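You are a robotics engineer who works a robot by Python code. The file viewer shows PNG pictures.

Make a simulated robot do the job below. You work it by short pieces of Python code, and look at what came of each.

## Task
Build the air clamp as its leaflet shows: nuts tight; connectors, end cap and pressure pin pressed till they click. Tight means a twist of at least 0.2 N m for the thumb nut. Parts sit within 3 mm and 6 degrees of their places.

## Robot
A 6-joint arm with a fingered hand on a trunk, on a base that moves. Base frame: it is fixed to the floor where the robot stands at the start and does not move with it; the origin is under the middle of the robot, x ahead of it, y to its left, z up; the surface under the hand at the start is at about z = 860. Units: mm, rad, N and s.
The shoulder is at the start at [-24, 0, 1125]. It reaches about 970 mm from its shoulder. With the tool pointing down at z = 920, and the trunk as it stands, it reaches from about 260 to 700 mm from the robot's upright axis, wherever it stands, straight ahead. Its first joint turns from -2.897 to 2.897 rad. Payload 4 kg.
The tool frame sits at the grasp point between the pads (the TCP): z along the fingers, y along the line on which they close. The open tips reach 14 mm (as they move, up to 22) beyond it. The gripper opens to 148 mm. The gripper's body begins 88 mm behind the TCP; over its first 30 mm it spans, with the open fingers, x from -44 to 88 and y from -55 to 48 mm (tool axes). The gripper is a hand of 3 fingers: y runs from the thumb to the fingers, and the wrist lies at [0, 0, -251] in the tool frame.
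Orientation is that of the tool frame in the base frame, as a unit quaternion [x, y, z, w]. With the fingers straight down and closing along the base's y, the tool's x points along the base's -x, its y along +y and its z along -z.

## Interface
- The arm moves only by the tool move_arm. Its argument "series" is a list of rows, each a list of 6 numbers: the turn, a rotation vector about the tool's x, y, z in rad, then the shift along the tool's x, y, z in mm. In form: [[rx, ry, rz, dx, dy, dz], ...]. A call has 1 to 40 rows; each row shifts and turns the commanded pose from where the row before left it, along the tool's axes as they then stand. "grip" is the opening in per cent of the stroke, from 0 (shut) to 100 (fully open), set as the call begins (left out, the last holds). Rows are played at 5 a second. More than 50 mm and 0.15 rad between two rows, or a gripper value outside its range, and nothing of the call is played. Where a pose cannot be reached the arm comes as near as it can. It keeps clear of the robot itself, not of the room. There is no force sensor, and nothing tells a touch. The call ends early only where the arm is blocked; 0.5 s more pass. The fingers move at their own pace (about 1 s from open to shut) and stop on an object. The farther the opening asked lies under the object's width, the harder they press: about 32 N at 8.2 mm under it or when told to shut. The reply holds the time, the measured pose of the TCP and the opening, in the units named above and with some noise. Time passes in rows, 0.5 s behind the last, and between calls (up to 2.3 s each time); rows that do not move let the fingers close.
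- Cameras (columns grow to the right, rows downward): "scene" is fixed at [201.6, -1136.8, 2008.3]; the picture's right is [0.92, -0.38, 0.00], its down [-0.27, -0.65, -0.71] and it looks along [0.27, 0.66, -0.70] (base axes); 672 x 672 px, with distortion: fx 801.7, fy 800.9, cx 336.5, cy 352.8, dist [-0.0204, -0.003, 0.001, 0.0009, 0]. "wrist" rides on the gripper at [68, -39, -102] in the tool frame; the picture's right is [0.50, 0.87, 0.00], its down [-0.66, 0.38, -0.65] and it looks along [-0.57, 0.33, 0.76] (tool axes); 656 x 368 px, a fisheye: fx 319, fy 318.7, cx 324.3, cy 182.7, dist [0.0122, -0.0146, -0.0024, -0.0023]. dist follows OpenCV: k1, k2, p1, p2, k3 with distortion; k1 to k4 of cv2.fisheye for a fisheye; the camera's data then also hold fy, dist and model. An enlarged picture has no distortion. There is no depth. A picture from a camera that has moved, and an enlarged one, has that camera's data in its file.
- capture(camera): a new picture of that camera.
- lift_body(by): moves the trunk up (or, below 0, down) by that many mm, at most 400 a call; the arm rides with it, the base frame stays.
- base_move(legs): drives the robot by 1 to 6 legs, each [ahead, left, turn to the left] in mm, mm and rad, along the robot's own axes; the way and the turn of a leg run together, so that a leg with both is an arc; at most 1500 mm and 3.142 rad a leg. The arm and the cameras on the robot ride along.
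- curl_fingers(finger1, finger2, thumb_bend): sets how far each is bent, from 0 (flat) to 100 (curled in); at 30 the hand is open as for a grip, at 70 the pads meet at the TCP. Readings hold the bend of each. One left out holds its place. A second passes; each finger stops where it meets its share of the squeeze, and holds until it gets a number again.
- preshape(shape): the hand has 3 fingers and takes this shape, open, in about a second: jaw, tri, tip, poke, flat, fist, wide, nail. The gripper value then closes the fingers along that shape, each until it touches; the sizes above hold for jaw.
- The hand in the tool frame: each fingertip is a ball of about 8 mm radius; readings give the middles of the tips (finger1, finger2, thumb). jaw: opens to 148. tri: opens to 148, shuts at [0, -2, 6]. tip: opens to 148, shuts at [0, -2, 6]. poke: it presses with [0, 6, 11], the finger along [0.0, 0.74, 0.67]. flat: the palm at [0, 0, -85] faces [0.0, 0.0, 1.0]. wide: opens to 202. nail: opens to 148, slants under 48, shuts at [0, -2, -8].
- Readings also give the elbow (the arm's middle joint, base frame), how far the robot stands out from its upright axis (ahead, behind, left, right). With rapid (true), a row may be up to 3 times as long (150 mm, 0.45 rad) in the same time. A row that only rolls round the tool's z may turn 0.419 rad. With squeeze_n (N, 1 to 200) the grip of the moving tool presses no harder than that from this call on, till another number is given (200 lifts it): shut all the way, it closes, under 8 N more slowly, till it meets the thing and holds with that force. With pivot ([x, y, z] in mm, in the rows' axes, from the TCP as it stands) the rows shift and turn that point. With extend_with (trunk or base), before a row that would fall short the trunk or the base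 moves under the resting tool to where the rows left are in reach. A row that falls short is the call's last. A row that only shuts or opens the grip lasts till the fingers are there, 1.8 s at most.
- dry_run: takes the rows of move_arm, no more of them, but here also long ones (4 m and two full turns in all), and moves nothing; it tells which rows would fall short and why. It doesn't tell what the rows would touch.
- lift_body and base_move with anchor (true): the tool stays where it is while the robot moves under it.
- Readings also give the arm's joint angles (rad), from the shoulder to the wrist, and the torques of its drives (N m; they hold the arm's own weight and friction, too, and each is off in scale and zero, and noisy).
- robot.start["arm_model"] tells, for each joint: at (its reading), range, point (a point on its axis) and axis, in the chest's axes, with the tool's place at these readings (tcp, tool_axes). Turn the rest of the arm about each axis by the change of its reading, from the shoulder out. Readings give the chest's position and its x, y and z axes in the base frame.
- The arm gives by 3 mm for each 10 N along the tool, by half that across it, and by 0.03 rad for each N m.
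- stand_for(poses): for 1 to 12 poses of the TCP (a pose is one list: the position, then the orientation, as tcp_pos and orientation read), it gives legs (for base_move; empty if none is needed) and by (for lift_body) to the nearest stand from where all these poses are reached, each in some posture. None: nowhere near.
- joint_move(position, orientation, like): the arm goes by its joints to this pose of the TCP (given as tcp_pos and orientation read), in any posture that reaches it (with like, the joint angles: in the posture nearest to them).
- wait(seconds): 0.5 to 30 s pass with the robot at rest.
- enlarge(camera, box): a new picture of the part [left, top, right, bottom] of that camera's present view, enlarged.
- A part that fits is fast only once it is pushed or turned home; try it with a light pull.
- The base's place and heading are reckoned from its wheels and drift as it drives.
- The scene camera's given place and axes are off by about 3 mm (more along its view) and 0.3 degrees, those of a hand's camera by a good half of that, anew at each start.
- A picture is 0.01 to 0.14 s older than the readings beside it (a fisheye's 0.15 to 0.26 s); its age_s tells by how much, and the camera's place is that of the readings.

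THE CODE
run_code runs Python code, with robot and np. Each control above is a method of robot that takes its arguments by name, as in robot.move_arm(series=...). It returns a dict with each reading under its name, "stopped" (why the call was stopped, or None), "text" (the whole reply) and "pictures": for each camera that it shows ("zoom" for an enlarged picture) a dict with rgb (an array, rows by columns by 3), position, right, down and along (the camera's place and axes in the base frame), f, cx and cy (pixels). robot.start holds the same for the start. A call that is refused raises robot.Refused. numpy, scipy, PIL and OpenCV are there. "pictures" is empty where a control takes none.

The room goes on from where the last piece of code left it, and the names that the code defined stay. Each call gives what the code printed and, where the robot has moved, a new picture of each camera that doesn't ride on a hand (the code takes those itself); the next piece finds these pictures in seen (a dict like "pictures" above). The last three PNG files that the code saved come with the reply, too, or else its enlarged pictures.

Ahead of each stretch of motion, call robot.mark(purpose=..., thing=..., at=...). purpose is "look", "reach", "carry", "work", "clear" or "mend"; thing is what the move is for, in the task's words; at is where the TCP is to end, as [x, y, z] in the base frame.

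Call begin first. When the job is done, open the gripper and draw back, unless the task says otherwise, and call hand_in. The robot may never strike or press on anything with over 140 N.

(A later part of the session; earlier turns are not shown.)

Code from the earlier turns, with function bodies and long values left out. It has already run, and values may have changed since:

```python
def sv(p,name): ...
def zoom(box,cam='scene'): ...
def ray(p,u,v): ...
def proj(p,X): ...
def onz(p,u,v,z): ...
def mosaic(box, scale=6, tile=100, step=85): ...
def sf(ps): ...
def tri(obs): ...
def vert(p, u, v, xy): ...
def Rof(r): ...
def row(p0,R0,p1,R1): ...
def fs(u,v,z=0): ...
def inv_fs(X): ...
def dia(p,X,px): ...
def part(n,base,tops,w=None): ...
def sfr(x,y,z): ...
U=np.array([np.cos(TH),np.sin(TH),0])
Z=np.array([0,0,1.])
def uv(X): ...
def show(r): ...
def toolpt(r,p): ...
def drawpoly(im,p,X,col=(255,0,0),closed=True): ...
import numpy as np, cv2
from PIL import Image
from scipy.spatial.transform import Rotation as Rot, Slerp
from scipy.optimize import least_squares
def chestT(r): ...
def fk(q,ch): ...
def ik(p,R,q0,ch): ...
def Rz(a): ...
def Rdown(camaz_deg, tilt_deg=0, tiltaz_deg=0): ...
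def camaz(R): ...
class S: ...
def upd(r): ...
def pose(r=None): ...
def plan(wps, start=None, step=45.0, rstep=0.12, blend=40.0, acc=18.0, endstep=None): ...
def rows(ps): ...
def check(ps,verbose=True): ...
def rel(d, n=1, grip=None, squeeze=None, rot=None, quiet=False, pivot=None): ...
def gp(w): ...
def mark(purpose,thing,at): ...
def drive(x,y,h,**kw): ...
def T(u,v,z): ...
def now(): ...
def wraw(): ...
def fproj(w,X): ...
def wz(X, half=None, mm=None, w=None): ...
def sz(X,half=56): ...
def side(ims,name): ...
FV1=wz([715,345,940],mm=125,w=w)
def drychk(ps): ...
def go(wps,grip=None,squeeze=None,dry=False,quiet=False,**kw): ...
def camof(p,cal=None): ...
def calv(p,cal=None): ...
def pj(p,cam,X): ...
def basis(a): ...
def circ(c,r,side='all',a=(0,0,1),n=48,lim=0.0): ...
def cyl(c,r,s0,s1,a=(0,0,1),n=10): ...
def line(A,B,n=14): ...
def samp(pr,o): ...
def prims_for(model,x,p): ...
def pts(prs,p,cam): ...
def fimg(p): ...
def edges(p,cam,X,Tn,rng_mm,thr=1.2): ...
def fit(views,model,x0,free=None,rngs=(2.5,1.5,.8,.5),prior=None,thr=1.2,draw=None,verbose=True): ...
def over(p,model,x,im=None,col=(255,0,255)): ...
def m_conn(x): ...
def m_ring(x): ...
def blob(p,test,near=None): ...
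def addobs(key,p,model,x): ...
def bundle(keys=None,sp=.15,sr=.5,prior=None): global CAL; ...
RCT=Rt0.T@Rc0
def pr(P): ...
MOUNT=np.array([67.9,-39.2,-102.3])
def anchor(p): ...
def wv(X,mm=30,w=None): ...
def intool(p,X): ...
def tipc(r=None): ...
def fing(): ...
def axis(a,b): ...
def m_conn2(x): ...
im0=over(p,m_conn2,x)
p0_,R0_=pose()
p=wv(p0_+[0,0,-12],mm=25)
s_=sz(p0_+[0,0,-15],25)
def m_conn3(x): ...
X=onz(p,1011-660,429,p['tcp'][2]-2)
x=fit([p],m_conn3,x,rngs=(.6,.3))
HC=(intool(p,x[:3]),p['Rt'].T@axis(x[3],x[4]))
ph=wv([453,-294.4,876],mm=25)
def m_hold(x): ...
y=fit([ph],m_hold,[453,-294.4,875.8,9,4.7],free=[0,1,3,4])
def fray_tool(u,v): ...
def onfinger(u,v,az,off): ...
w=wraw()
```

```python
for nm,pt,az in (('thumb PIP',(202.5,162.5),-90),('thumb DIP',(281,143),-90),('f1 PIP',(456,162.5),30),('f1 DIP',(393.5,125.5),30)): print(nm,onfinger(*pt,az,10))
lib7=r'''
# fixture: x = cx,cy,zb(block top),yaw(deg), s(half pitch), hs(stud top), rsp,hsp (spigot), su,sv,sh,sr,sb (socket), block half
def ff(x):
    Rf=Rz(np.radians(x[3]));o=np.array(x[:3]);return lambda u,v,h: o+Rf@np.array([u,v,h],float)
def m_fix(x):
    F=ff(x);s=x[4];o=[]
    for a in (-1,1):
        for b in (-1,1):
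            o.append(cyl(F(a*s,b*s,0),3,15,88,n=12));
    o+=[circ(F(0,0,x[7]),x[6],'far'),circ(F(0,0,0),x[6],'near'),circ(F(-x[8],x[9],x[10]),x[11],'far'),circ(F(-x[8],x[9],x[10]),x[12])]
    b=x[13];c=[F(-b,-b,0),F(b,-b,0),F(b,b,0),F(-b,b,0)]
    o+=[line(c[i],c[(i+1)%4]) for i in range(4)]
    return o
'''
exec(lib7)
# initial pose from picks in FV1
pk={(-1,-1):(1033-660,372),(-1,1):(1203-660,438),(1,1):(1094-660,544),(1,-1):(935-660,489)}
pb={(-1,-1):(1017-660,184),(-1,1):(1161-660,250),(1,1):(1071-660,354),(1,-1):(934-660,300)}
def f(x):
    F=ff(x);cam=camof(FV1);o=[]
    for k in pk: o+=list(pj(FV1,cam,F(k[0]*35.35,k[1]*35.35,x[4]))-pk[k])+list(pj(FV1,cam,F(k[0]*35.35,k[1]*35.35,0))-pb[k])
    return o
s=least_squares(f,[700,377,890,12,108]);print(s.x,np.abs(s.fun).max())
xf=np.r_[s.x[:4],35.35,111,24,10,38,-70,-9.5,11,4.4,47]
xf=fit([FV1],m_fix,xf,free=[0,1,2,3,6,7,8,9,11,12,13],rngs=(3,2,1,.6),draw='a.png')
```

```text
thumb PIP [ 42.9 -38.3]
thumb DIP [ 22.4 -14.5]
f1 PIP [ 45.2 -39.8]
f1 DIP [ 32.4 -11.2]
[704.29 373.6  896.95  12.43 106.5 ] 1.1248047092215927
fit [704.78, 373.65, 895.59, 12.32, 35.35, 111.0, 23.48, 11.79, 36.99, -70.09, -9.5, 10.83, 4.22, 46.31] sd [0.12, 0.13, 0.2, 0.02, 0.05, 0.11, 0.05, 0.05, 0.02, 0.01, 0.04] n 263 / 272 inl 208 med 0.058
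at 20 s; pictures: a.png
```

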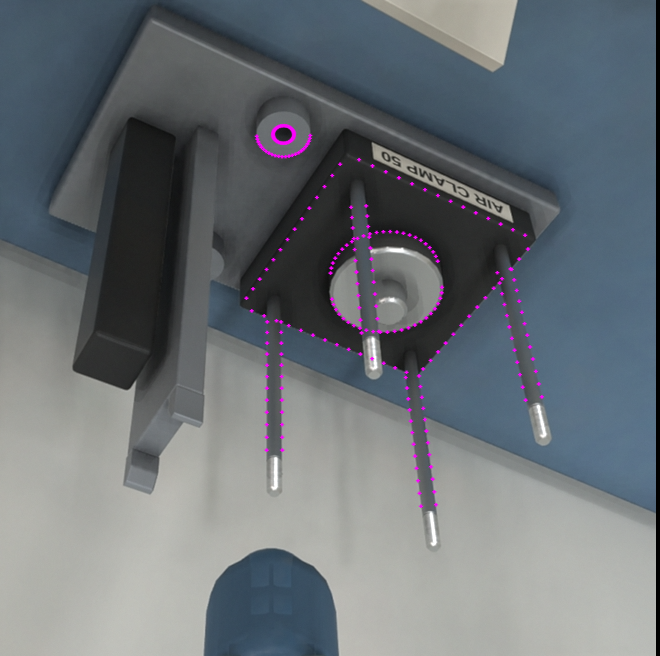

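```python
lib8=r'''
FX=np.array([705.3,373.9,894.,12.3])
def F_(u,v,h): return ff(FX)(u,v,h)
def toF(X): return Rz(np.radians(FX[3])).T@(np.asarray(X,float)-FX[:3])
def boxpts(u0,u1,v0,v1,h0,h1,d=3.):
    g=lambda a,b:np.linspace(a,b,max(2,int((b-a)/d)+1));o=[]
    for u in (u0,u1):
        for v in (v0,v1): o+=[(u,v,h,0) for h in g(h0,h1)]
    o+=[(u,v,h1,0) for u in g(u0,u1) for v in g(v0,v1)]
    return o
OB={}
for nm,a,b in (('r1',-1,1),('r2',1,1),('r3',-1,-1),('r4',1,-1)): OB[nm]=np.array([(a*35.5,b*35.5,h,3) for h in np.arange(0,108.1,2)])
OB['post']=np.array(boxpts(-19,19,-99,-89,-22,130)+boxpts(-19,-14,-99,-89,130,142)+boxpts(14,19,-99,-89,130,142))
OB['anvil']=np.array(boxpts(-10,10,-127,-107,-22,110))
OB['block']=np.array(boxpts(-47,47,-47,47,-22,0,4.))
OB['elpost']=np.array([(-103,-218,h,8) for h in np.arange(0,140,4)])
def segd(P,A,B):
    d=B-A;t=np.clip((P-A)@d/(d@d),0,1);return np.linalg.norm(P-A-t[:,None]*d,axis=1)
def cyld(P,r,z0,z1):
    a=np.hypot(P[:,0],P[:,1])-r;b=np.maximum(z0-P[:,2],P[:,2]-z1)
    return np.hypot(np.maximum(a,0),np.maximum(b,0))+np.minimum(np.maximum(a,b),0)
def fchain(rt):
    k=[13.5,32,50,82];return [(37,-85),(np.interp(rt,k,[44,56,61,64]),np.interp(rt,k,[-39,-42.5,-45,-47.5])),(np.interp(rt,k,[27,43,56,76]),np.interp(rt,k,[-13,-14,-16,-18])),(rt,6)]
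def handd(P,rt):
    o={'palm':np.minimum(cyld(P,47,-136,-88),cyld(P,30,-136,-85)),'wrist':np.minimum(cyld(P,38,-200,-136),cyld(P,58,-305,-190)),
       'cam':np.minimum(np.linalg.norm(P-[74,-43,-110],axis=1)-18,segd(P,np.array([35,-20,-112.]),np.array([74,-43,-110.]))-9)}
    for nm,az,r_ in zip(('f1','f2','th'),(30,150,-90),np.broadcast_to(rt,3)):
        c=[np.array([a*np.cos(np.radians(az)),a*np.sin(np.radians(az)),z]) for a,z in fchain(r_)]
        o[nm]=np.min([segd(P,c[i],c[i+1])-rr for i,rr in enumerate((10,9.5,9))],0)
    return o
WALLU=876.
def clear(p,R,rt,full=False,skip=()):
    Rf=Rz(np.radians(FX[3]));res=[]
    for k,Pf in OB.items():
        if k in skip: continue
        P=((Pf[:,:3]@Rf.T+FX[:3])-p)@R
        for h,d in handd(P,rt).items(): res.append((float((d-Pf[:,3]).min()),k,h))
    for h,c,r_ in (('palm',[0,0,-90],48),('wrist',[0,0,-251],58),('cam',[74,-43,-110],18)):
        res.append((float(WALLU-(p+R@c)@U-r_),'wall',h))
    for az,r_ in zip((30,150,-90),np.broadcast_to(rt,3)):
        res.append((float(min(WALLU-(p+R@[a*np.cos(np.radians(az)),a*np.sin(np.radians(az)),z])@U-10 for a,z in fchain(r_))),'wall','fing'))
    res.sort()
    return [(round(a,1),b,c) for a,b,c in res[:5]] if full else res[0][0]
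LEAFP=np.array([T(560,v,1124) for v in np.arange(-312,108,6.)]+[T(560-158*t,vv,1124-264*t) for t in np.linspace(0,1,40) for vv in (-312,106)])
def armclear(q):
    p,R,pt=fk(q,chestT(S.r))
    return round(float(min((segd(LEAFP,pt[3],pt[5])-58).min(),(segd(LEAFP,pt[1],pt[3])-62).min(),(segd(LEAFP,pt[5],p-R[:,2]*100)-52).min(),min(d.min() for d in handd((LEAFP-p)@R,30).values()))),1)
'''
open('lib8.py','w').write(lib7+lib8);exec(lib8)
tipT=HC[0]-HC[1]*31.5
def place_pose(sock,R,depth,tipT=tipT): return sock-[0,0,depth]-R@tipT
for name,su in (('near',-37.2),('far',37.2)):
    sock=F_(su,-70.3,-10);out=[]
    for th in (8,10,12,14,16,18):
        best=[]
        for az in range(0,360,10):
            if abs(((az-(150 if su<0 else 60))+180)%360-180)>60: continue
            for ca in range(0,360,10):
                R=Rdown(ca+12.3,th,az+12.3);p_=place_pose(sock,R,2)
                best.append((round(clear(p_,R,15),1),th,az,ca,round(np.degrees(np.arccos((R@HC[1])[2])),1)))
        best.sort(reverse=True);print(name,best[:5])
        b=best[0];R=Rdown(b[3]+12.3,th,b[2]+12.3);print('    ',clear(place_pose(sock,R,2),R,15,True))
```

```text
near [(-2.3, 8, 160, 40, np.float64(7.6)), (-2.4, 8, 160, 50, np.float64(6.9)), (-2.5, 8, 160, 60, np.float64(6.3)), (-2.6, 8, 150, 80, np.float64(4.7)), (-2.6, 8, 150, 70, np.float64(5.1))]
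     [(-2.3, 'post', 'palm'), (-1.8, 'r3', 'palm'), (1.6, 'post', 'f1'), (2.4, 'r3', 'th'), (6.5, 'block', 'th')]
near [(-0.4, 10, 170, 90, np.float64(7.0)), (-0.4, 10, 170, 80, np.float64(7.5)), (-0.4, 10, 170, 70, np.float64(8.1)), (-0.4, 10, 170, 60, np.float64(8.7)), (-0.4, 10, 170, 50, np.float64(9.4))]
     [(-0.4, 'r3', 'palm'), (0.1, 'post', 'palm'), (2.7, 'r3', 'f1'), (13.2, 'block', 'th'), (14.0, 'block', 'f1')]
near [(1.5, 12, 180, 310, np.float64(15.7)), (1.5, 12, 180, 90, np.float64(9.4)), (1.5, 12, 180, 80, np.float64(10.0)), (1.5, 12, 180, 70, np.float64(10.6)), (1.5, 12, 180, 60, np.float64(11.3))]
     [(1.5, 'r3', 'palm'), (1.6, 'post', 'palm'), (8.1, 'block', 'f2'), (8.4, 'post', 'cam'), (12.9, 'anvil', 'cam')]
near [(5.0, 14, 190, 70, np.float64(13.2)), (4.9, 14, 190, 80, np.float64(12.5)), (4.9, 14, 190, 60, np.float64(13.8)), (4.7, 14, 190, 90, np.float64(11.9)), (3.6, 14, 190, 320, np.float64(17.7))]
     [(5.0, 'post', 'palm'), (5.1, 'r3', 'palm'), (10.8, 'block', 'th'), (11.8, 'post', 'f1'), (19.4, 'block', 'f1')]
near [(8.1, 16, 190, 80, np.float64(14.5)), (8.0, 16, 190, 70, np.float64(15.1)), (7.4, 16, 190, 90, np.float64(13.9)), (6.5, 16, 200, 70, np.float64(15.8)), (6.4, 16, 200, 80, np.float64(15.1))]
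     [(8.1, 'r3', 'palm'), (9.0, 'post', 'palm'), (12.9, 'block', 'th'), (14.1, 'r3', 'f1'), (16.9, 'post', 'f1')]
near [(11.4, 18, 190, 80, np.float64(16.4)), (11.0, 18, 190, 70, np.float64(17.1)), (10.4, 18, 200, 80, np.float64(17.1)), (10.3, 18, 200, 90, np.float64(16.4)), (10.0, 18, 190, 190, np.float64(15.9))]
     [(11.4, 'r3', 'palm'), (13.0, 'block', 'th'), (13.1, 'post', 'palm'), (13.9, 'r3', 'f1'), (17.2, 'post', 'f1')]
far [(-6.9, 8, 50, 90, np.float64(8.8)), (-6.9, 8, 50, 80, np.float64(8.2)), (-6.9, 8, 50, 70, np.float64(7.6)), (-7.1, 8, 50, 100, np.float64(9.4)), (-7.3, 8, 50, 110, np.float64(9.9))]
     [(-6.9, 'r4', 'palm'), (-6.9, 'wall', 'wrist'), (-4.5, 'post', 'palm'), (-2.1, 'r2', 'cam'), (8.9, 'r4', 'th')]
far [(-7.8, 10, 60, 150, np.float64(13.1)), (-7.8, 10, 60, 140, np.float64(12.7)), (-7.8, 10, 60, 130, np.float64(12.3)), (-7.8, 10, 60, 120, np.float64(11.8)), (-7.8, 10, 60, 110, np.float64(11.3))]
     [(-7.8, 'r4', 'palm'), (-7.4, 'wall', 'wrist'), (-6.9, 'r4', 'f1'), (-0.7, 'post', 'palm'), (0.6, 'post', 'th')]
far [(-8.3, 12, 120, 330, np.float64(13.2)), (-8.3, 12, 120, 310, np.float64(14.2)), (-8.3, 12, 120, 300, np.float64(14.7)), (-8.3, 12, 120, 290, np.float64(15.0)), (-8.3, 12, 120, 280, np.float64(15.3))]
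     [(-8.3, 'r4', 'palm'), (-3.0, 'wall', 'cam'), (-2.9, 'post', 'f1'), (-2.9, 'post', 'palm'), (6.1, 'block', 'f2')]
far [(-8.4, 14, 120, 340, np.float64(14.5)), (-8.4, 14, 120, 330, np.float64(15.1)), (-8.4, 14, 120, 300, np.float64(16.6)), (-8.4, 14, 120, 290, np.float64(17.0)), (-8.4, 14, 120, 280, np.float64(17.3))]
     [(-8.4, 'r4', 'palm'), (-5.8, 'wall', 'cam'), (0.2, 'post', 'palm'), (2.6, 'post', 'f1'), (5.6, 'r4', 'th')]
far [(-8.4, 16, 120, 350, np.float64(15.8)), (-8.4, 16, 120, 340, np.float64(16.4)), (-8.4, 16, 120, 330, np.float64(17.0)), (-8.4, 16, 120, 310, np.float64(18.1)), (-8.4, 16, 120, 300, np.float64(18.6))]
     [(-8.4, 'r4', 'palm'), (-6.3, 'wall', 'cam'), (0.3, 'r4', 'th'), (3.9, 'post', 'palm'), (4.0, 'block', 'th')]
far [(-8.2, 18, 120, 350, np.float64(17.7)), (-8.2, 18, 120, 340, np.float64(18.4)), (-8.2, 18, 120, 330, np.float64(19.0)), (-8.2, 18, 120, 310, np.float64(20.1)), (-8.2, 18, 120, 300, np.float64(20.6))]
     [(-8.2, 'r4', 'palm'), (-3.5, 'wall', 'cam'), (-0.7, 'r4', 'th'), (2.0, 'r3', 'palm'), (3.3, 'block', 'th')]
at 20 s; pictures: none, as the robot has not moved
```

```python
Rn=Rdown(80+12.3,15,190+12.3);sockN=F_(-37.2,-70.3,-10);pN=place_pose(sockN,Rn,2)
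for b in (0,10,25,50,80,110,140,170): print(b,clear(pN-Rn[:,2]*b,Rn,15,True)[:3])
look=pN-Rn[:,2]*45
wp=[(T(440,-370,1090),Rdown(190)),(T(540,-270,1195),Rdown(170)),(T(600,40,1195),Rdown(120,5,202)),(pN-Rn[:,2]*190+Z*30,Rn),(pN-Rn[:,2]*120,Rn),(look,Rn)]
ps,qs=go(wp,dry=True,blend=90,endstep=12)
print([(armclear(q),round(clear(p_,R_,15))) for q,(p_,R_) in zip(qs,ps)])
print(armclear(ik(pN,Rn,qs[-1],chestT(S.r))[0]))
```

```text
0 [(6.6, 'r3', 'palm'), (6.9, 'post', 'palm'), (12.8, 'block', 'th')]
10 [(9.3, 'post', 'palm'), (14.1, 'r3', 'f1'), (15.5, 'r3', 'palm')]
25 [(12.9, 'post', 'palm'), (13.8, 'r3', 'f1'), (18.1, 'post', 'f1')]
50 [(14.6, 'r3', 'f1'), (19.8, 'post', 'f1'), (29.5, 'post', 'palm')]
80 [(21.7, 'r3', 'f1'), (22.5, 'post', 'f1'), (39.9, 'r3', 'th')]
110 [(30.6, 'post', 'f1'), (35.0, 'r3', 'f1'), (47.8, 'r3', 'th')]
140 [(43.6, 'post', 'f1'), (55.3, 'r3', 'f1'), (56.3, 'post', 'f2')]
170 [(61.9, 'post', 'f1'), (71.7, 'post', 'f2'), (80.9, 'r3', 'f1')]
ik err 0.0 margins [1.72, 1.29, 0.6, 2.65, 0.4, 0.61] end [-0.34, 0.19, 0.0, 1.8, -0.14, 0.72, 1.08] rows 26
every row is in reach
[(53.0, 419), (54.8, 416), (58.5, 409), (63.2, 396), (61.7, 379), (53.7, 360), (39.9, 337), (29.0, 313), (37.7, 293), (50.1, 279), (56.1, 265), (56.7, 234), (57.9, 205), (55.8, 181), (54.4, 164), (51.9, 153), (47.8, 145), (44.1, 136), (45.2, 129), (55.5, 126), (75.8, 108), (69.7, 79), (58.5, 49), (56.1, 31), (54.6, 21), (49.7, 16), (49.7, 14)]
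25.1
at 20 s; pictures: scene
```

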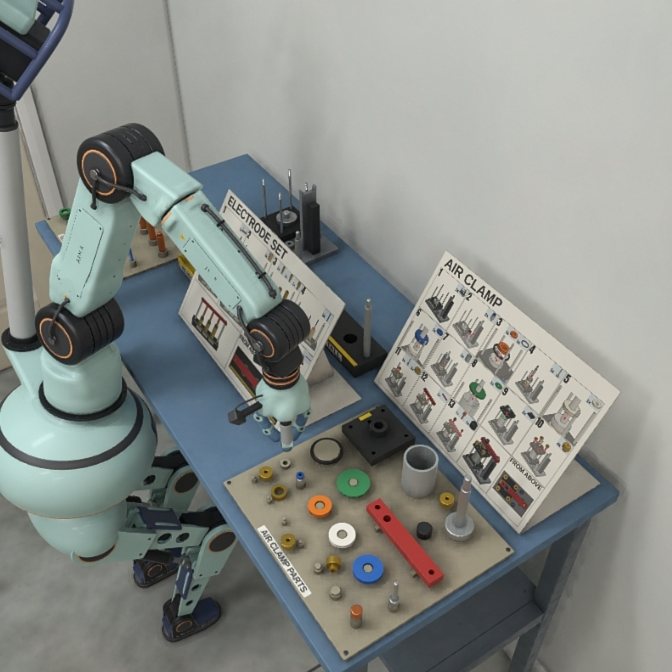

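```python
wp=[(T(440,-370,1130),Rdown(190)),(T(540,-280,1205),Rdown(170)),(T(600,40,1200),Rdown(120,5,202)),(pN-Rn[:,2]*190+Z*30,Rn),(pN-Rn[:,2]*125,Rn)]
mark('carry','first connector',pN)
r=go(wp,blend=90,endstep=12);fing()
```

```text
at [ 643.5  277.3 1034. ] err [-0.9 -3.5 -0.6] rot err [2.0, 4.0, 7.0] w 7.0 tq [-1.42, -15.37, 1.31, -7.13, -0.1, -0.56, -0.05]
tips [[12.5, 8.2, 7.2], [-10.3, 5.3, 5.7], [0.1, -11.2, 6.8]] centre [1.8 1.4 6.6] r 12.7 w 7.0 [66.0, 68.0, 69.0]
at 26 s; pictures: scene
```

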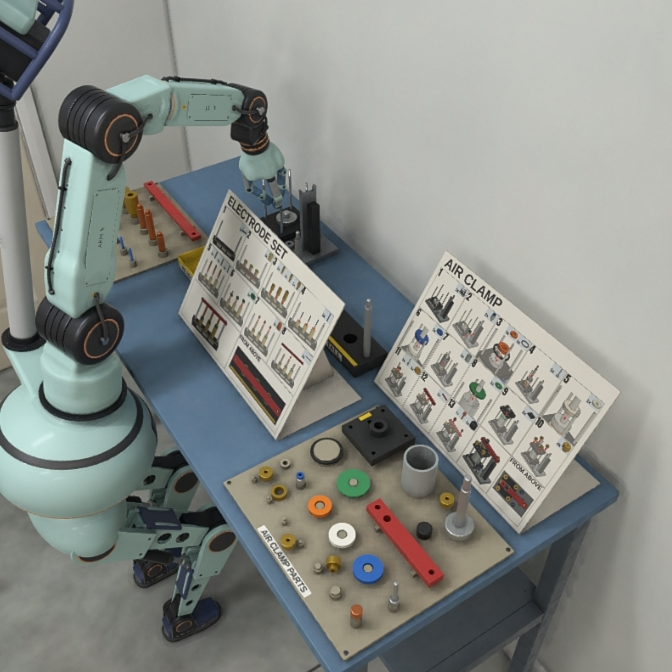

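```python
r=now();w=wraw();FV2=wv(F_(-5,-30,30),mm=110,w=w)
side([w,over(FV2,m_fix,np.r_[FX,xf[4:]])],'a.png')
```

```text
at 26 s; pictures: scene, a.png
```

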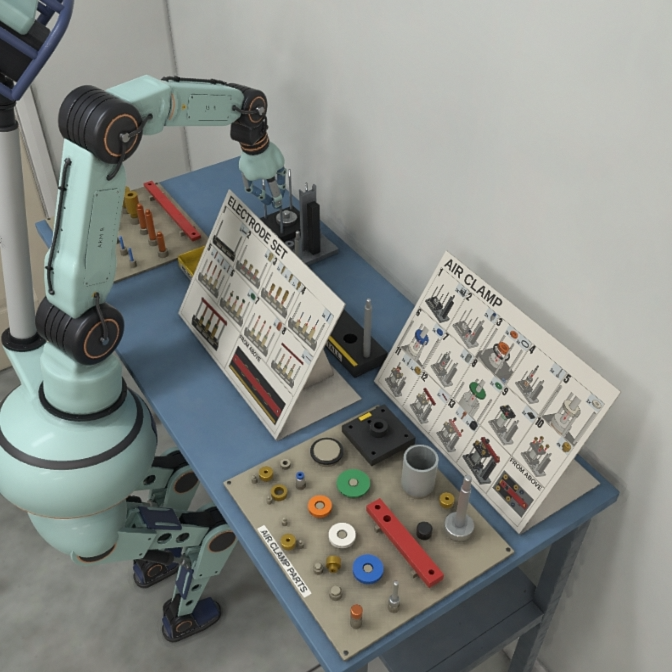

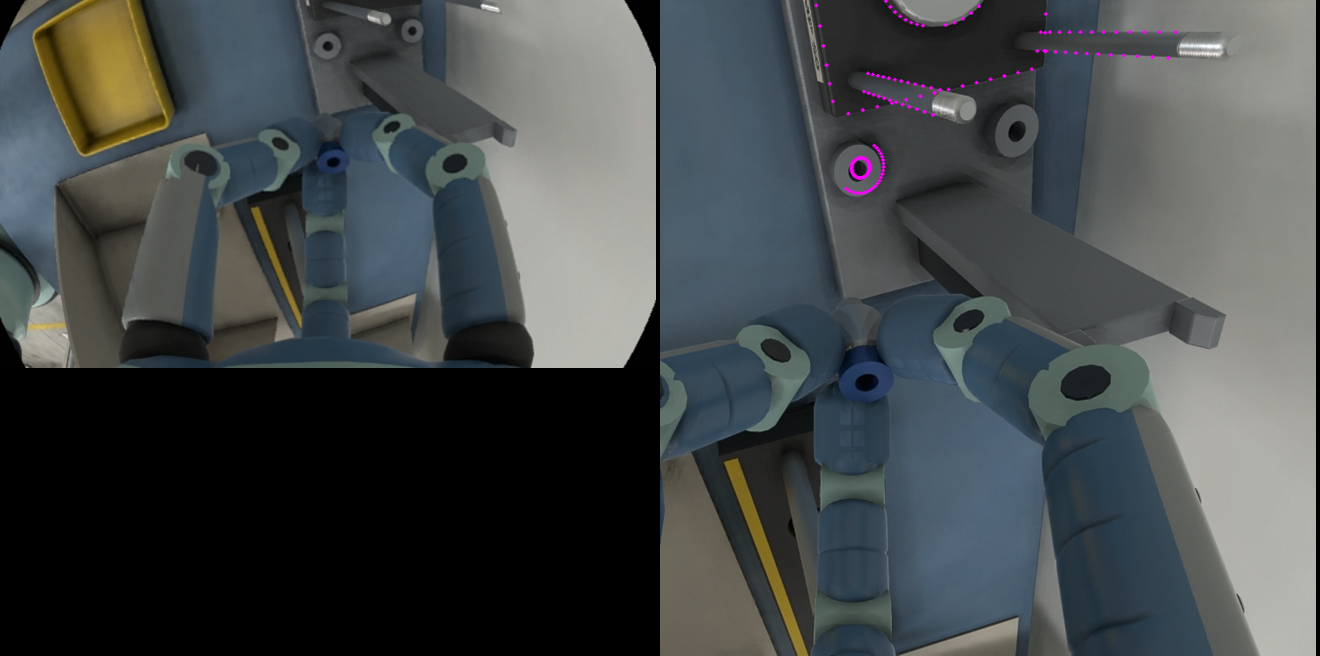

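```python
S1=wv(sockN,mm=22,w=w);S2=wv(F_(37.2,-70.3,-10),mm=22,w=w);T4=wv(F_(35.5,-35.5,95),mm=22,w=w);T3=wv(F_(-35.5,-35.5,100),mm=20,w=w)
def held_conn(draw=None):
    global HC
    p0_,R0_=pose();p=wv(p0_+R0_@[0,0,15],mm=22);a=p['Rt']@HC[1]
    x=np.r_[p['tcp']+p['Rt']@HC[0],a[0]/a[2]*1000,a[1]/a[2]*1000,31.05,3.91]
    c=blob(p,lambda r,g,b:(b>3*r)&(b>1.9*g),pj(p,camof(p),x[:3]))
    x=fit([p],m_conn3,x,free=[0,1,2,3,4],rngs=(1.5,1,.5,.3));HC=(intool(p,x[:3]),p['Rt'].T@axis(x[3],x[4]));print('held',HC,'tip',HC[0]-HC[1]*31.05)
    return p,x
p,x=held_conn()
def m_sock(x): return [circ(x[:3],x[3],'far'),circ(x[:3],x[4]),circ(x[:3]-[0,0,x[5]],x[3],'near')]
ys=[fit([q],m_sock,[*X,10.9,4.3,12],free=[0,1,3,4],rngs=(2.5,1.5,.8,.4)) for q,X in ((S1,sockN),(S2,F_(37.2,-70.3,-10)))]
side([over(S1,m_sock,ys[0]),T4,over(p,m_conn3,x)],'a.png')
```

```text
fit [647.85, 276.56, 1032.3, -99.77, -195.78, 31.05, 3.91] sd [0.01, 0.02, 0.04, 0.39, 0.43] n 153 / 159 inl 147 med 0.014
held (array([0.64, 4.05, 2.78]), array([-0.02,  0.16, -0.99])) tip [ 1.14 -1.02 33.41]
fit [683.14, 295.9, 884.0, 10.91, 4.43, 12.0] sd [0.01, 0.01, 0.01, 0.01] n 96 / 96 inl 85 med 0.027
fit [759.4, 312.38, 884.0, 10.94, 4.44, 12.0] sd [0.01, 0.0, 0.01, 0.0] n 96 / 96 inl 91 med 0.017
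at 26 s; pictures: a.png
```

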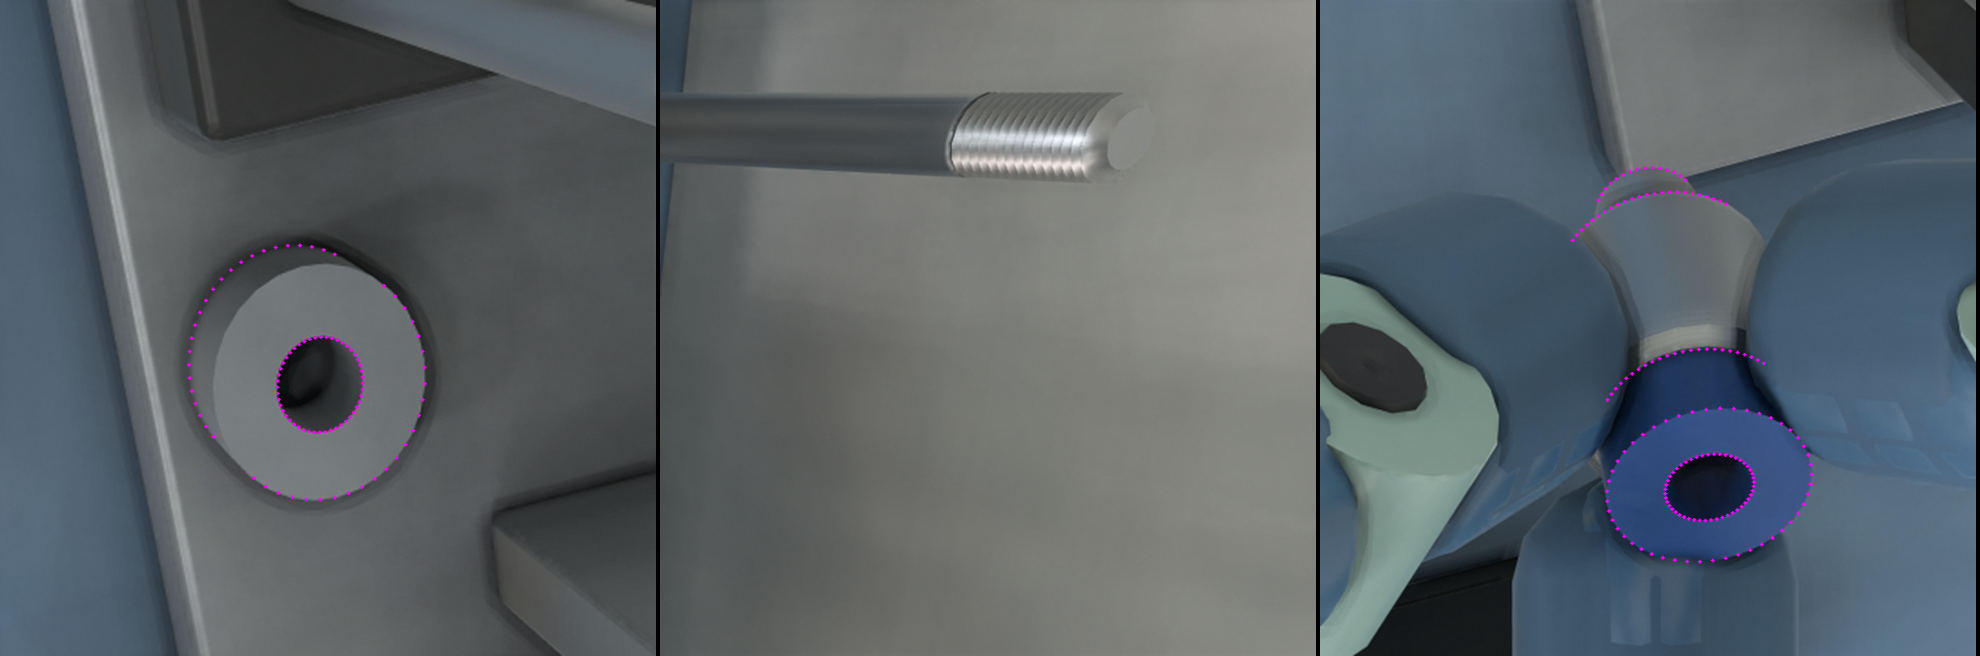

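```python
def tag(p,t): p['tag']=t;return p
def only(pr,*ts): pr['ok']=lambda p:p.get('tag') in ts;return pr
B3=wv(F_(-35.5,-35.5,30),mm=25,w=w);B4=wv(F_(35.5,-35.5,20),mm=25,w=w)
for q,t in ((S1,'s1'),(S2,'s2'),(T3,'t3'),(T4,'t4'),(B3,'b3'),(B4,'b4')): tag(q,t)
def m_f2(x):
    F=ff(x);s,hs,sv_,sh=x[4:8];o=[]
    for a,t in ((-1,'s1'),(1,'s2')): o+=[only(circ(F(a*39,sv_,sh),x[8],'far'),t),only(circ(F(a*39,sv_,sh),x[9]),t)]
    for a,t in ((-1,'3'),(1,'4')):
        o+=[only(cyl(F(a*s,-s,0),x[10],10,50),'b'+t),only(cyl(F(a*s,-s,0),x[10],70,88),'t'+t),only(circ(F(a*s,-s,hs),x[11],n=24),'t'+t),only(circ(F(a*s,-s,x[12]),x[10],'near',n=24,lim=.2),'t'+t)]
    return o
c=(ys[0][:3]+ys[1][:3])/2;x0=np.r_[c[0]-70.3*np.sin(np.radians(12.2)),c[1]+70.3*np.cos(np.radians(12.2)),894,12.2,35.5,109,-70.3,-10,10.92,4.43,3,1.9,93]
print(vert(T4,1131-660,140,ff(x0)(35.5,-35.5,0)))
x0[5]=vert(T4,1131-660,140,ff(x0)(35.5,-35.5,0))[0]-894
x2=fit([S1,S2,T3,T4,B3,B4],m_f2,x0,free=[0,1,2,3,4,5,6,8,9,10,11,12],rngs=(1.5,1,.5,.3))
side([over(q,m_f2,x2) for q in (T3,T4,B3)],'a.png')
```

```text
(np.float64(1002.6326871306952), np.float64(1.2756103225572992))
fit [705.99, 374.67, 894.11, 12.17, 36.08, 108.17, -72.13, -10.0, 10.96, 4.43, 3.0, 1.98, 92.69] sd [0.01, 0.01, 0.02, 0.0, 0.01, 0.01, 0.01, 0.0, 0.0, 0.0, 0.0, 0.02] n 265 / 296 inl 258 med 0.014
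at 26 s; pictures: a.png
```

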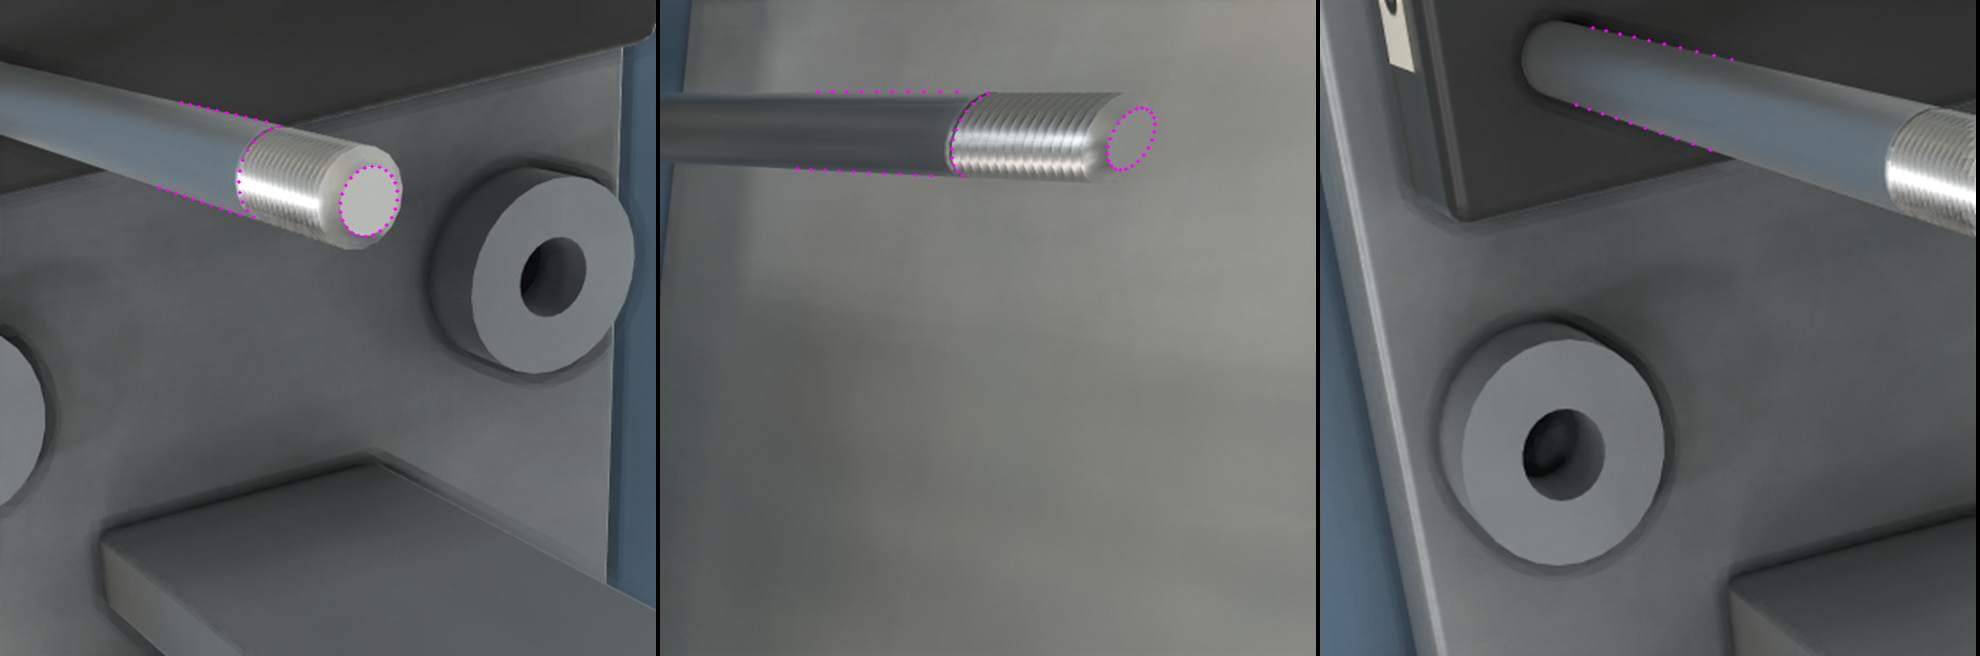

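```python
FX[:]=x2[:4]
print('post foot',toF(onz(T3,104,541,872.1)),toF(onz(T3,377,462,872.1)),'block corner',[toF(onz(B3,143,215,zz)) for zz in (890,892,894)])
print('prong',vert(FV2,1224-660,316,F_(19,-91,0)),vert(FV2,1217-660,347,F_(19,-101,0)))
print('stud base',fit([B3],lambda x:[circ(F_(-36,-36,x[0]),3,'near',lim=.3)],[-2.],rngs=(2,1,.5)))
for nm,a,b in (('r1',-1,1),('r2',1,1),('r3',-1,-1),('r4',1,-1)): OB[nm]=np.array([(a*36,b*36,h,3) for h in np.arange(0,105.6,1.5)])
OB['post']=np.array(boxpts(-19,19,-101,-91,-22,130)+boxpts(-19,-14,-101,-91,130,142)+boxpts(14,19,-101,-91,130,142))
sockN=F_(-39,-72.1,-10);sockF=F_(39,-72.1,-10);tipT=HC[0]-HC[1]*31.05
for th,az,ca in ((14,190,85),(14,190,95),(13,190,95),(13,185,100),(14,195,100),(15,195,100)):
    R=Rdown(ca+12.2,th,az+12.2);print(th,az,ca,round(np.degrees(np.arccos((R@HC[1])[2])),1),clear(place_pose(sockN,R,4,tipT),R,14,True)[:4])
```

```text
post foot [-19.11 -93.57 -22.01] [ 19.94 -92.44 -22.01] block corner [array([-46.48, -47.33,  -4.11]), array([-46.88, -47.03,  -2.11]), array([-47.27, -46.72,  -0.11])]
prong (np.float64(1036.719202522342), np.float64(0.9061988926201565)) (np.float64(1036.9215802024648), np.float64(0.31857831127944664))
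fit [-1.99] sd [0.27] n 24 / 24 inl 20 med 0.096
stud base [-1.99]
14 190 85 10.8 [(4.5, 'post', 'palm'), (6.9, 'r3', 'palm'), (13.4, 'r3', 'f1'), (15.2, 'block', 'th')]
14 190 95 9.1 [(4.2, 'post', 'palm'), (6.6, 'r3', 'f1'), (6.8, 'r3', 'palm'), (15.9, 'post', 'f2')]
13 190 95 8.4 [(2.3, 'post', 'palm'), (5.5, 'r3', 'palm'), (6.9, 'r3', 'f1'), (15.5, 'post', 'f2')]
13 185 100 6.8 [(1.6, 'r3', 'f1'), (3.1, 'post', 'palm'), (4.2, 'r3', 'palm'), (14.4, 'post', 'f2')]
14 195 100 9.1 [(3.0, 'post', 'palm'), (5.1, 'r3', 'f1'), (8.3, 'r3', 'palm'), (14.4, 'post', 'f2')]
15 195 100 9.9 [(4.9, 'r3', 'f1'), (5.0, 'post', 'palm'), (9.8, 'r3', 'palm'), (14.9, 'post', 'f2')]
at 26 s; pictures: none, as the robot has not moved
```

```python
OB['post']=np.array(boxpts(-19.5,19.5,-103,-93,-22,130)+boxpts(-19.5,-14,-103,-93,130,143)+boxpts(14,19.5,-103,-93,130,143))
Rn=Rdown(92+12.2,14,190+12.2);pN=place_pose(sockN,Rn,-9,tipT)
wp=[(pN-Rn[:,2]*60,Rn),(pN,Rn)]
ps,qs=go(wp,dry=True,endstep=6,step=30);print([(armclear(q),round(clear(p_,R_,15))) for q,(p_,R_) in zip(qs,ps)])
mark('carry','first connector',pN)
r=go(wp,endstep=6,step=30);fing()
```

```text
ik err 0.0 margins [2.52, 1.52, 0.79, 2.73, 1.11, 1.96] end [-0.32, 0.27, 0.0, 1.77, -0.13, 0.68, 0.86] rows 6
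every row is in reach
[(53.2, 38), (56.0, 32), (60.7, 21), (57.2, 11), (47.8, 8), (38.8, 6), (35.7, 4)]
at [675.2 291.2 925.2] err [-1.1 -0.3 -0.4] rot err [3.0, -4.0, -10.0] w 8.8 tq [-1.25, -18.95, 1.16, -6.33, -0.14, -0.48, -0.09]
tips [[12.8, 8.2, 5.4], [-10.3, 5.3, 5.7], [-0.8, -10.8, 5.8]] centre [1.9 1.6 5.6] r 12.7 w 8.8 [66.0, 68.0, 68.0]
at 28 s; pictures: scene
```

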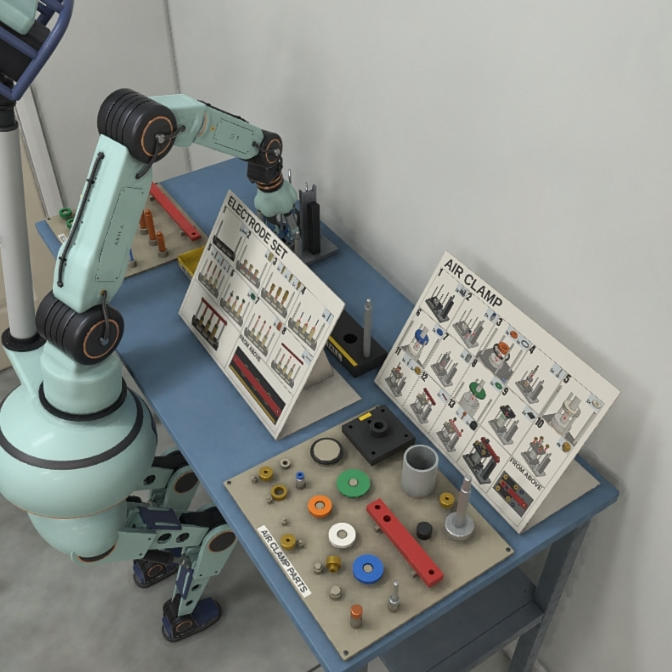

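```python
r=now();p,x=held_conn();q=wv(sockN+Z*6,mm=22)
def m_sock2(x): return [circ(x[:3],10.96,'near',lim=-.3),circ(x[:3],4.43,'near',lim=0),circ(x[:3]-[0,0,12],10.96,'near')]
y=fit([q],m_sock2,sockN,rngs=(2.5,1.5,.8,.4))
tip=x[:3]-axis(x[3],x[4])*31.05;print('tip-socket',tip-y)
side([over(q,m_conn3,x,over(q,m_sock2,y),(0,255,0)),sz(sockN+Z*60,50)],'a.png')
```

```text
fit [679.83, 291.2, 923.55, -88.26, -125.65, 31.05, 3.91] sd [0.02, 0.03, 0.04, 0.43, 0.46] n 149 / 159 inl 145 med 0.016
held (array([0.93, 3.99, 2.85]), array([ 0.01,  0.14, -0.99])) tip [ 0.61 -0.5  33.57]
fit [684.8, 293.74, 882.39] sd [0.07, 0.08, 0.22] n 67 / 72 inl 62 med 0.028
tip-socket [-2.26  1.32 10.47]
at 28 s; pictures: scene, a.png
```

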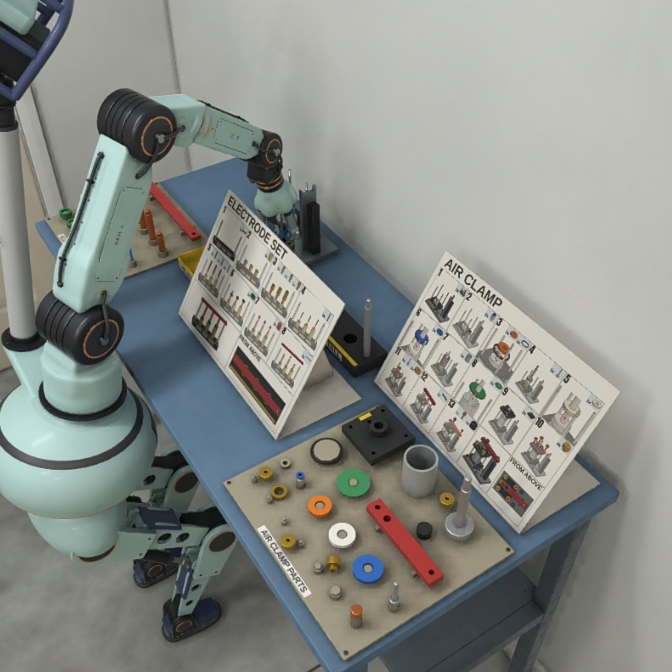

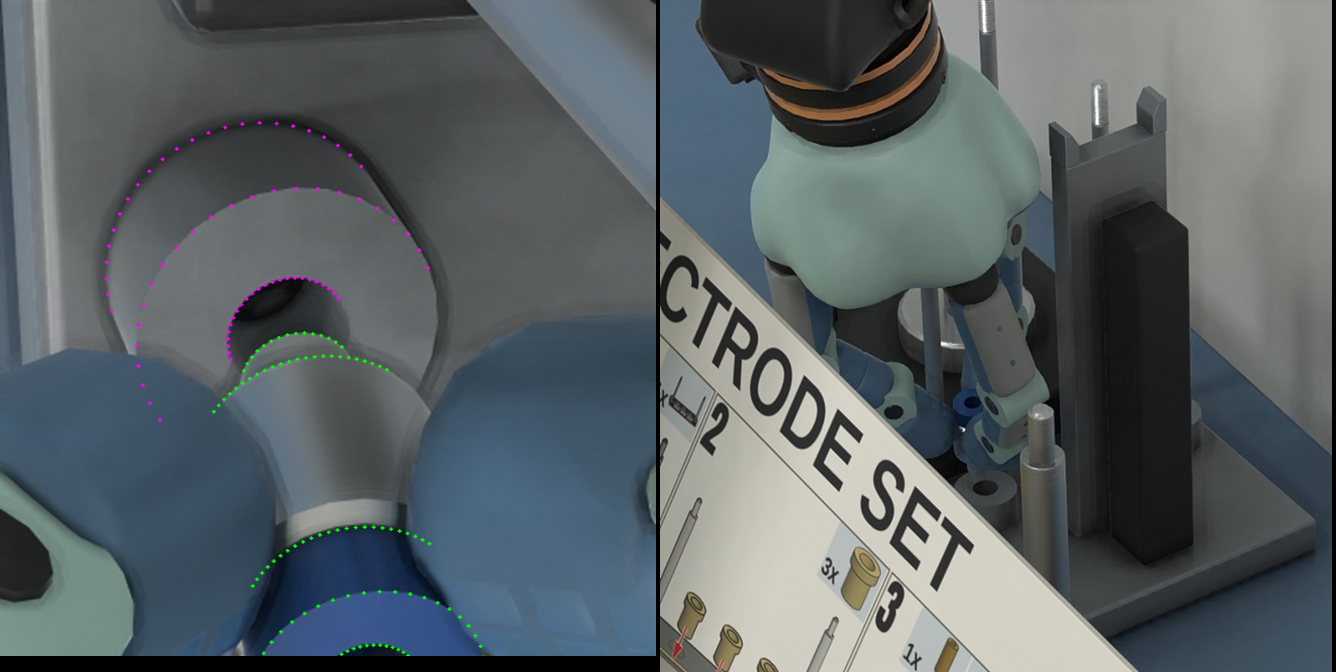

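```python
lib9=r'''
def handmask(p,extra=(),grow=2.5):
    cam=camof(p);m=np.zeros(p['rgb'].shape[:2],np.uint8);F=np.array(S.r['fingertips']);B=[]
    for f_,az in zip(F,(30,150,-90)):
        e=np.array([np.cos(np.radians(az)),np.sin(np.radians(az)),0]);c=[a*e+Z*z for a,z in fchain(f_@e)[:3]]+[f_]
        for i in range(3):
            for t in np.linspace(0,1,9): B.append((c[i]*(1-t)+c[i+1]*t,10.5+grow+(2 if i<2 else 0)))
    B=[(p['tcp']+p['Rt']@c,r_) for c,r_ in B]+list(extra)
    H_,W_=m.shape;yy,xx=np.mgrid[0:H_:4,0:W_:4];D=np.stack([(xx-p['cx'])/p['f'],(yy-p['cy'])/p['f'],np.ones(xx.shape)],-1);D/=np.linalg.norm(D,axis=-1,keepdims=True);D=D@cam[1].T
    mm=np.zeros(xx.shape,bool)
    for c,r_ in B:
        v=c-cam[0];L=np.linalg.norm(v);mm|=(D@v)/L>np.sqrt(max(1-(r_/L)**2,0))
    p['mask']=cv2.resize(mm.astype(np.uint8),(W_,H_),interpolation=cv2.INTER_NEAREST)>0;return p
def ff6(x):
    Rf=Rot.from_rotvec([x[4]/1000,x[5]/1000,0]).as_matrix()@Rz(np.radians(x[3]));o=np.array(x[:3]);return lambda u,v,h: o+Rf@np.array([u,v,h],float),Rf[:,2]
def fixfeats(F,a):
    d={}
    for nm,su,sv_ in (('r1',-1,1),('r2',1,1),('r3',-1,-1),('r4',1,-1)):
        d[nm+'lo']=(F(su*36,sv_*36,25),28,[cyl(F(su*36,sv_*36,0),3,3,48,a,12)])
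        d[nm+'hi']=(F(su*36,sv_*36,85),26,[cyl(F(su*36,sv_*36,0),3,62,90,a,10)])
        d[nm+'tip']=(F(su*36,sv_*36,102),12,[circ(F(su*36,sv_*36,108),1.98,'all',a,24),cyl(F(su*36,sv_*36,0),2.95,94,105,a,6)])
    for nm,su in (('sN',-1),('sF',1)):
        d[nm]=(F(su*39,-72,-12),20,[circ(F(su*39,-72,-10),10.94,'all',a,40),circ(F(su*39,-72,-10),4.42,'all',a,24),circ(F(su*39,-72,-22),10.94,'near',a,30)])
        d[nm+'o']=(F(su*39,-72,-12),20,[circ(F(su*39,-72,-10),10.94,'near',a,40),circ(F(su*39,-72,-22),10.94,'near',a,30)])
    return d
def inview(w,X,m=12):
    c=fproj(w,X)[0];return m<c[0]<656-m and m<c[1]<368-m and (np.asarray(X)-w['position'])@w['along']>25
def locfix(names,extra=(),feats=None,draw=None,rngs=(2.5,1.5,.8,.4,.3),x0=None,w=None):
    w=w or wraw();feats=feats or fixfeats;x0=np.r_[FX,0,0] if x0 is None else x0;d=feats(*ff6(x0));vs=[]
    for n in names:
        if inview(w,d[n][0]): vs.append(handmask(tag(wv(d[n][0],mm=d[n][1],w=w),n),extra))
    def model(x):
        d=feats(*ff6(x));return [only(dict(q),p['tag']) for p in vs for q in d[p['tag']][2]]
    c0=x0.copy()
    x=fit(vs,model,x0,rngs=rngs,prior=lambda x:[(x[4])*.03,(x[5])*.03,(x[3]-FX[3])*.3,*((x[:3]-c0[:3])*.01)])
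    print([(p['tag'],int(e[2].sum())) for p,e in zip(vs,S.E)])
    if draw:
        ims=[cv2.resize(over(p,model,x),(328,328),interpolation=cv2.INTER_AREA) for p in vs];ims+=[ims[0]*0]*(-len(ims)%4)
        Image.fromarray(np.vstack([np.hstack(ims[i:i+4]) for i in range(0,len(ims),4)])).save(draw)
    return x
'''
open('lib9.py','w').write(lib9);exec(lib9)
def connballs(x): a=axis(x[3],x[4]);return [(x[:3]-a*s,r_) for s,r_ in ((2,8),(8,9),(14,9),(19,9),(27,5),(29,5))]
xl=locfix(['sN','sF','r3lo','r3hi','r4lo','r4hi'],extra=connballs(x),draw='a.png')
y=ff6(xl)[0](-39,-72,-10);print(y,'tip-socket',tip-y)
```

```text
fit [707.52, 372.63, 893.03, 12.15, -1.78, -3.16] sd [0.02, 0.01, 0.05, 0.01, 0.22, 0.35] n 199 / 246 inl 186 med 0.023
[('sN', 46), ('sF', 79), ('r3lo', 24), ('r3hi', 3), ('r4lo', 21), ('r4hi', 20)]
[684.59 294.02 883.09] tip-socket [-2.05  1.04  9.77]
at 28 s; pictures: a.png
```

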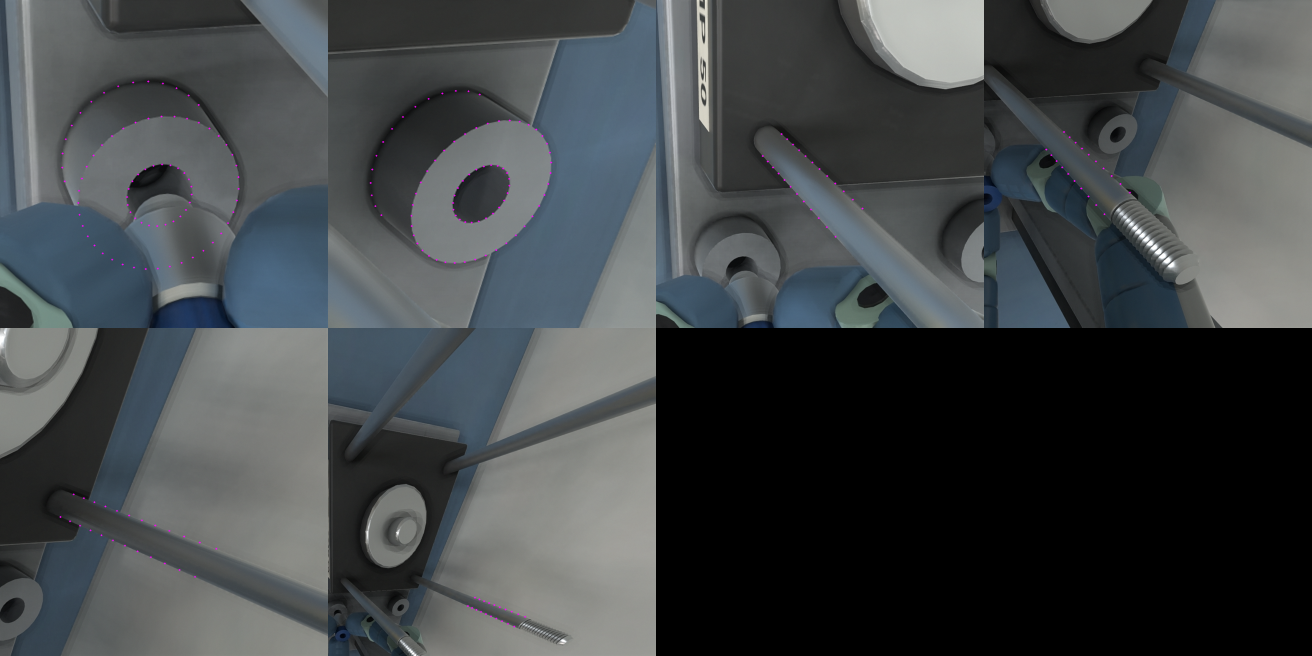

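```python
mark('carry','first connector',pose()[0]+[1.8,-1.3,-7.3])
r=rel([1.8,-1.35,-7.3],n=2)
def conn_vs(su,names):
    global xl
    r=now();p,x=held_conn();xl=locfix(names,extra=connballs(x),x0=xl,rngs=(2,1,.5,.3))
    y=ff6(xl)[0](su*39,-72,-10);a=axis(x[3],x[4]);tip=x[:3]-a*31.05;print('tip-socket',tip-y,'axis',a)
    return x,y,tip
x,y,tip=conn_vs(-1,['sN','sF','r3lo','r4lo','r4hi'])
```

```text
at [677.  290.9 919.9] moved [ 1.8 -0.3 -5.5] w 7.8 tq [-1.51, -18.86, 1.15, -6.23, -0.12, -0.42, -0.04]
fit [681.82, 290.79, 917.95, -79.33, -126.44, 31.05, 3.91] sd [0.02, 0.03, 0.04, 0.43, 0.46] n 151 / 159 inl 148 med 0.016
held (array([0.83, 4.16, 3.07]), array([ 0.01,  0.15, -0.99])) tip [ 0.48 -0.53 33.76]
fit [705.92, 374.3, 894.46, 12.26, -1.2, -0.61] sd [0.02, 0.01, 0.05, 0.01, 0.24, 0.38] n 188 / 226 inl 176 med 0.026
[('sN', 42), ('sF', 74), ('r3lo', 24), ('r4lo', 22), ('r4hi', 20)]
tip-socket [ 1.15 -0.97  2.7 ] axis [-0.08 -0.13  0.99]
at 30 s; pictures: scene, 298_zoom.png, 299_zoom.png, 300_zoom.png
```

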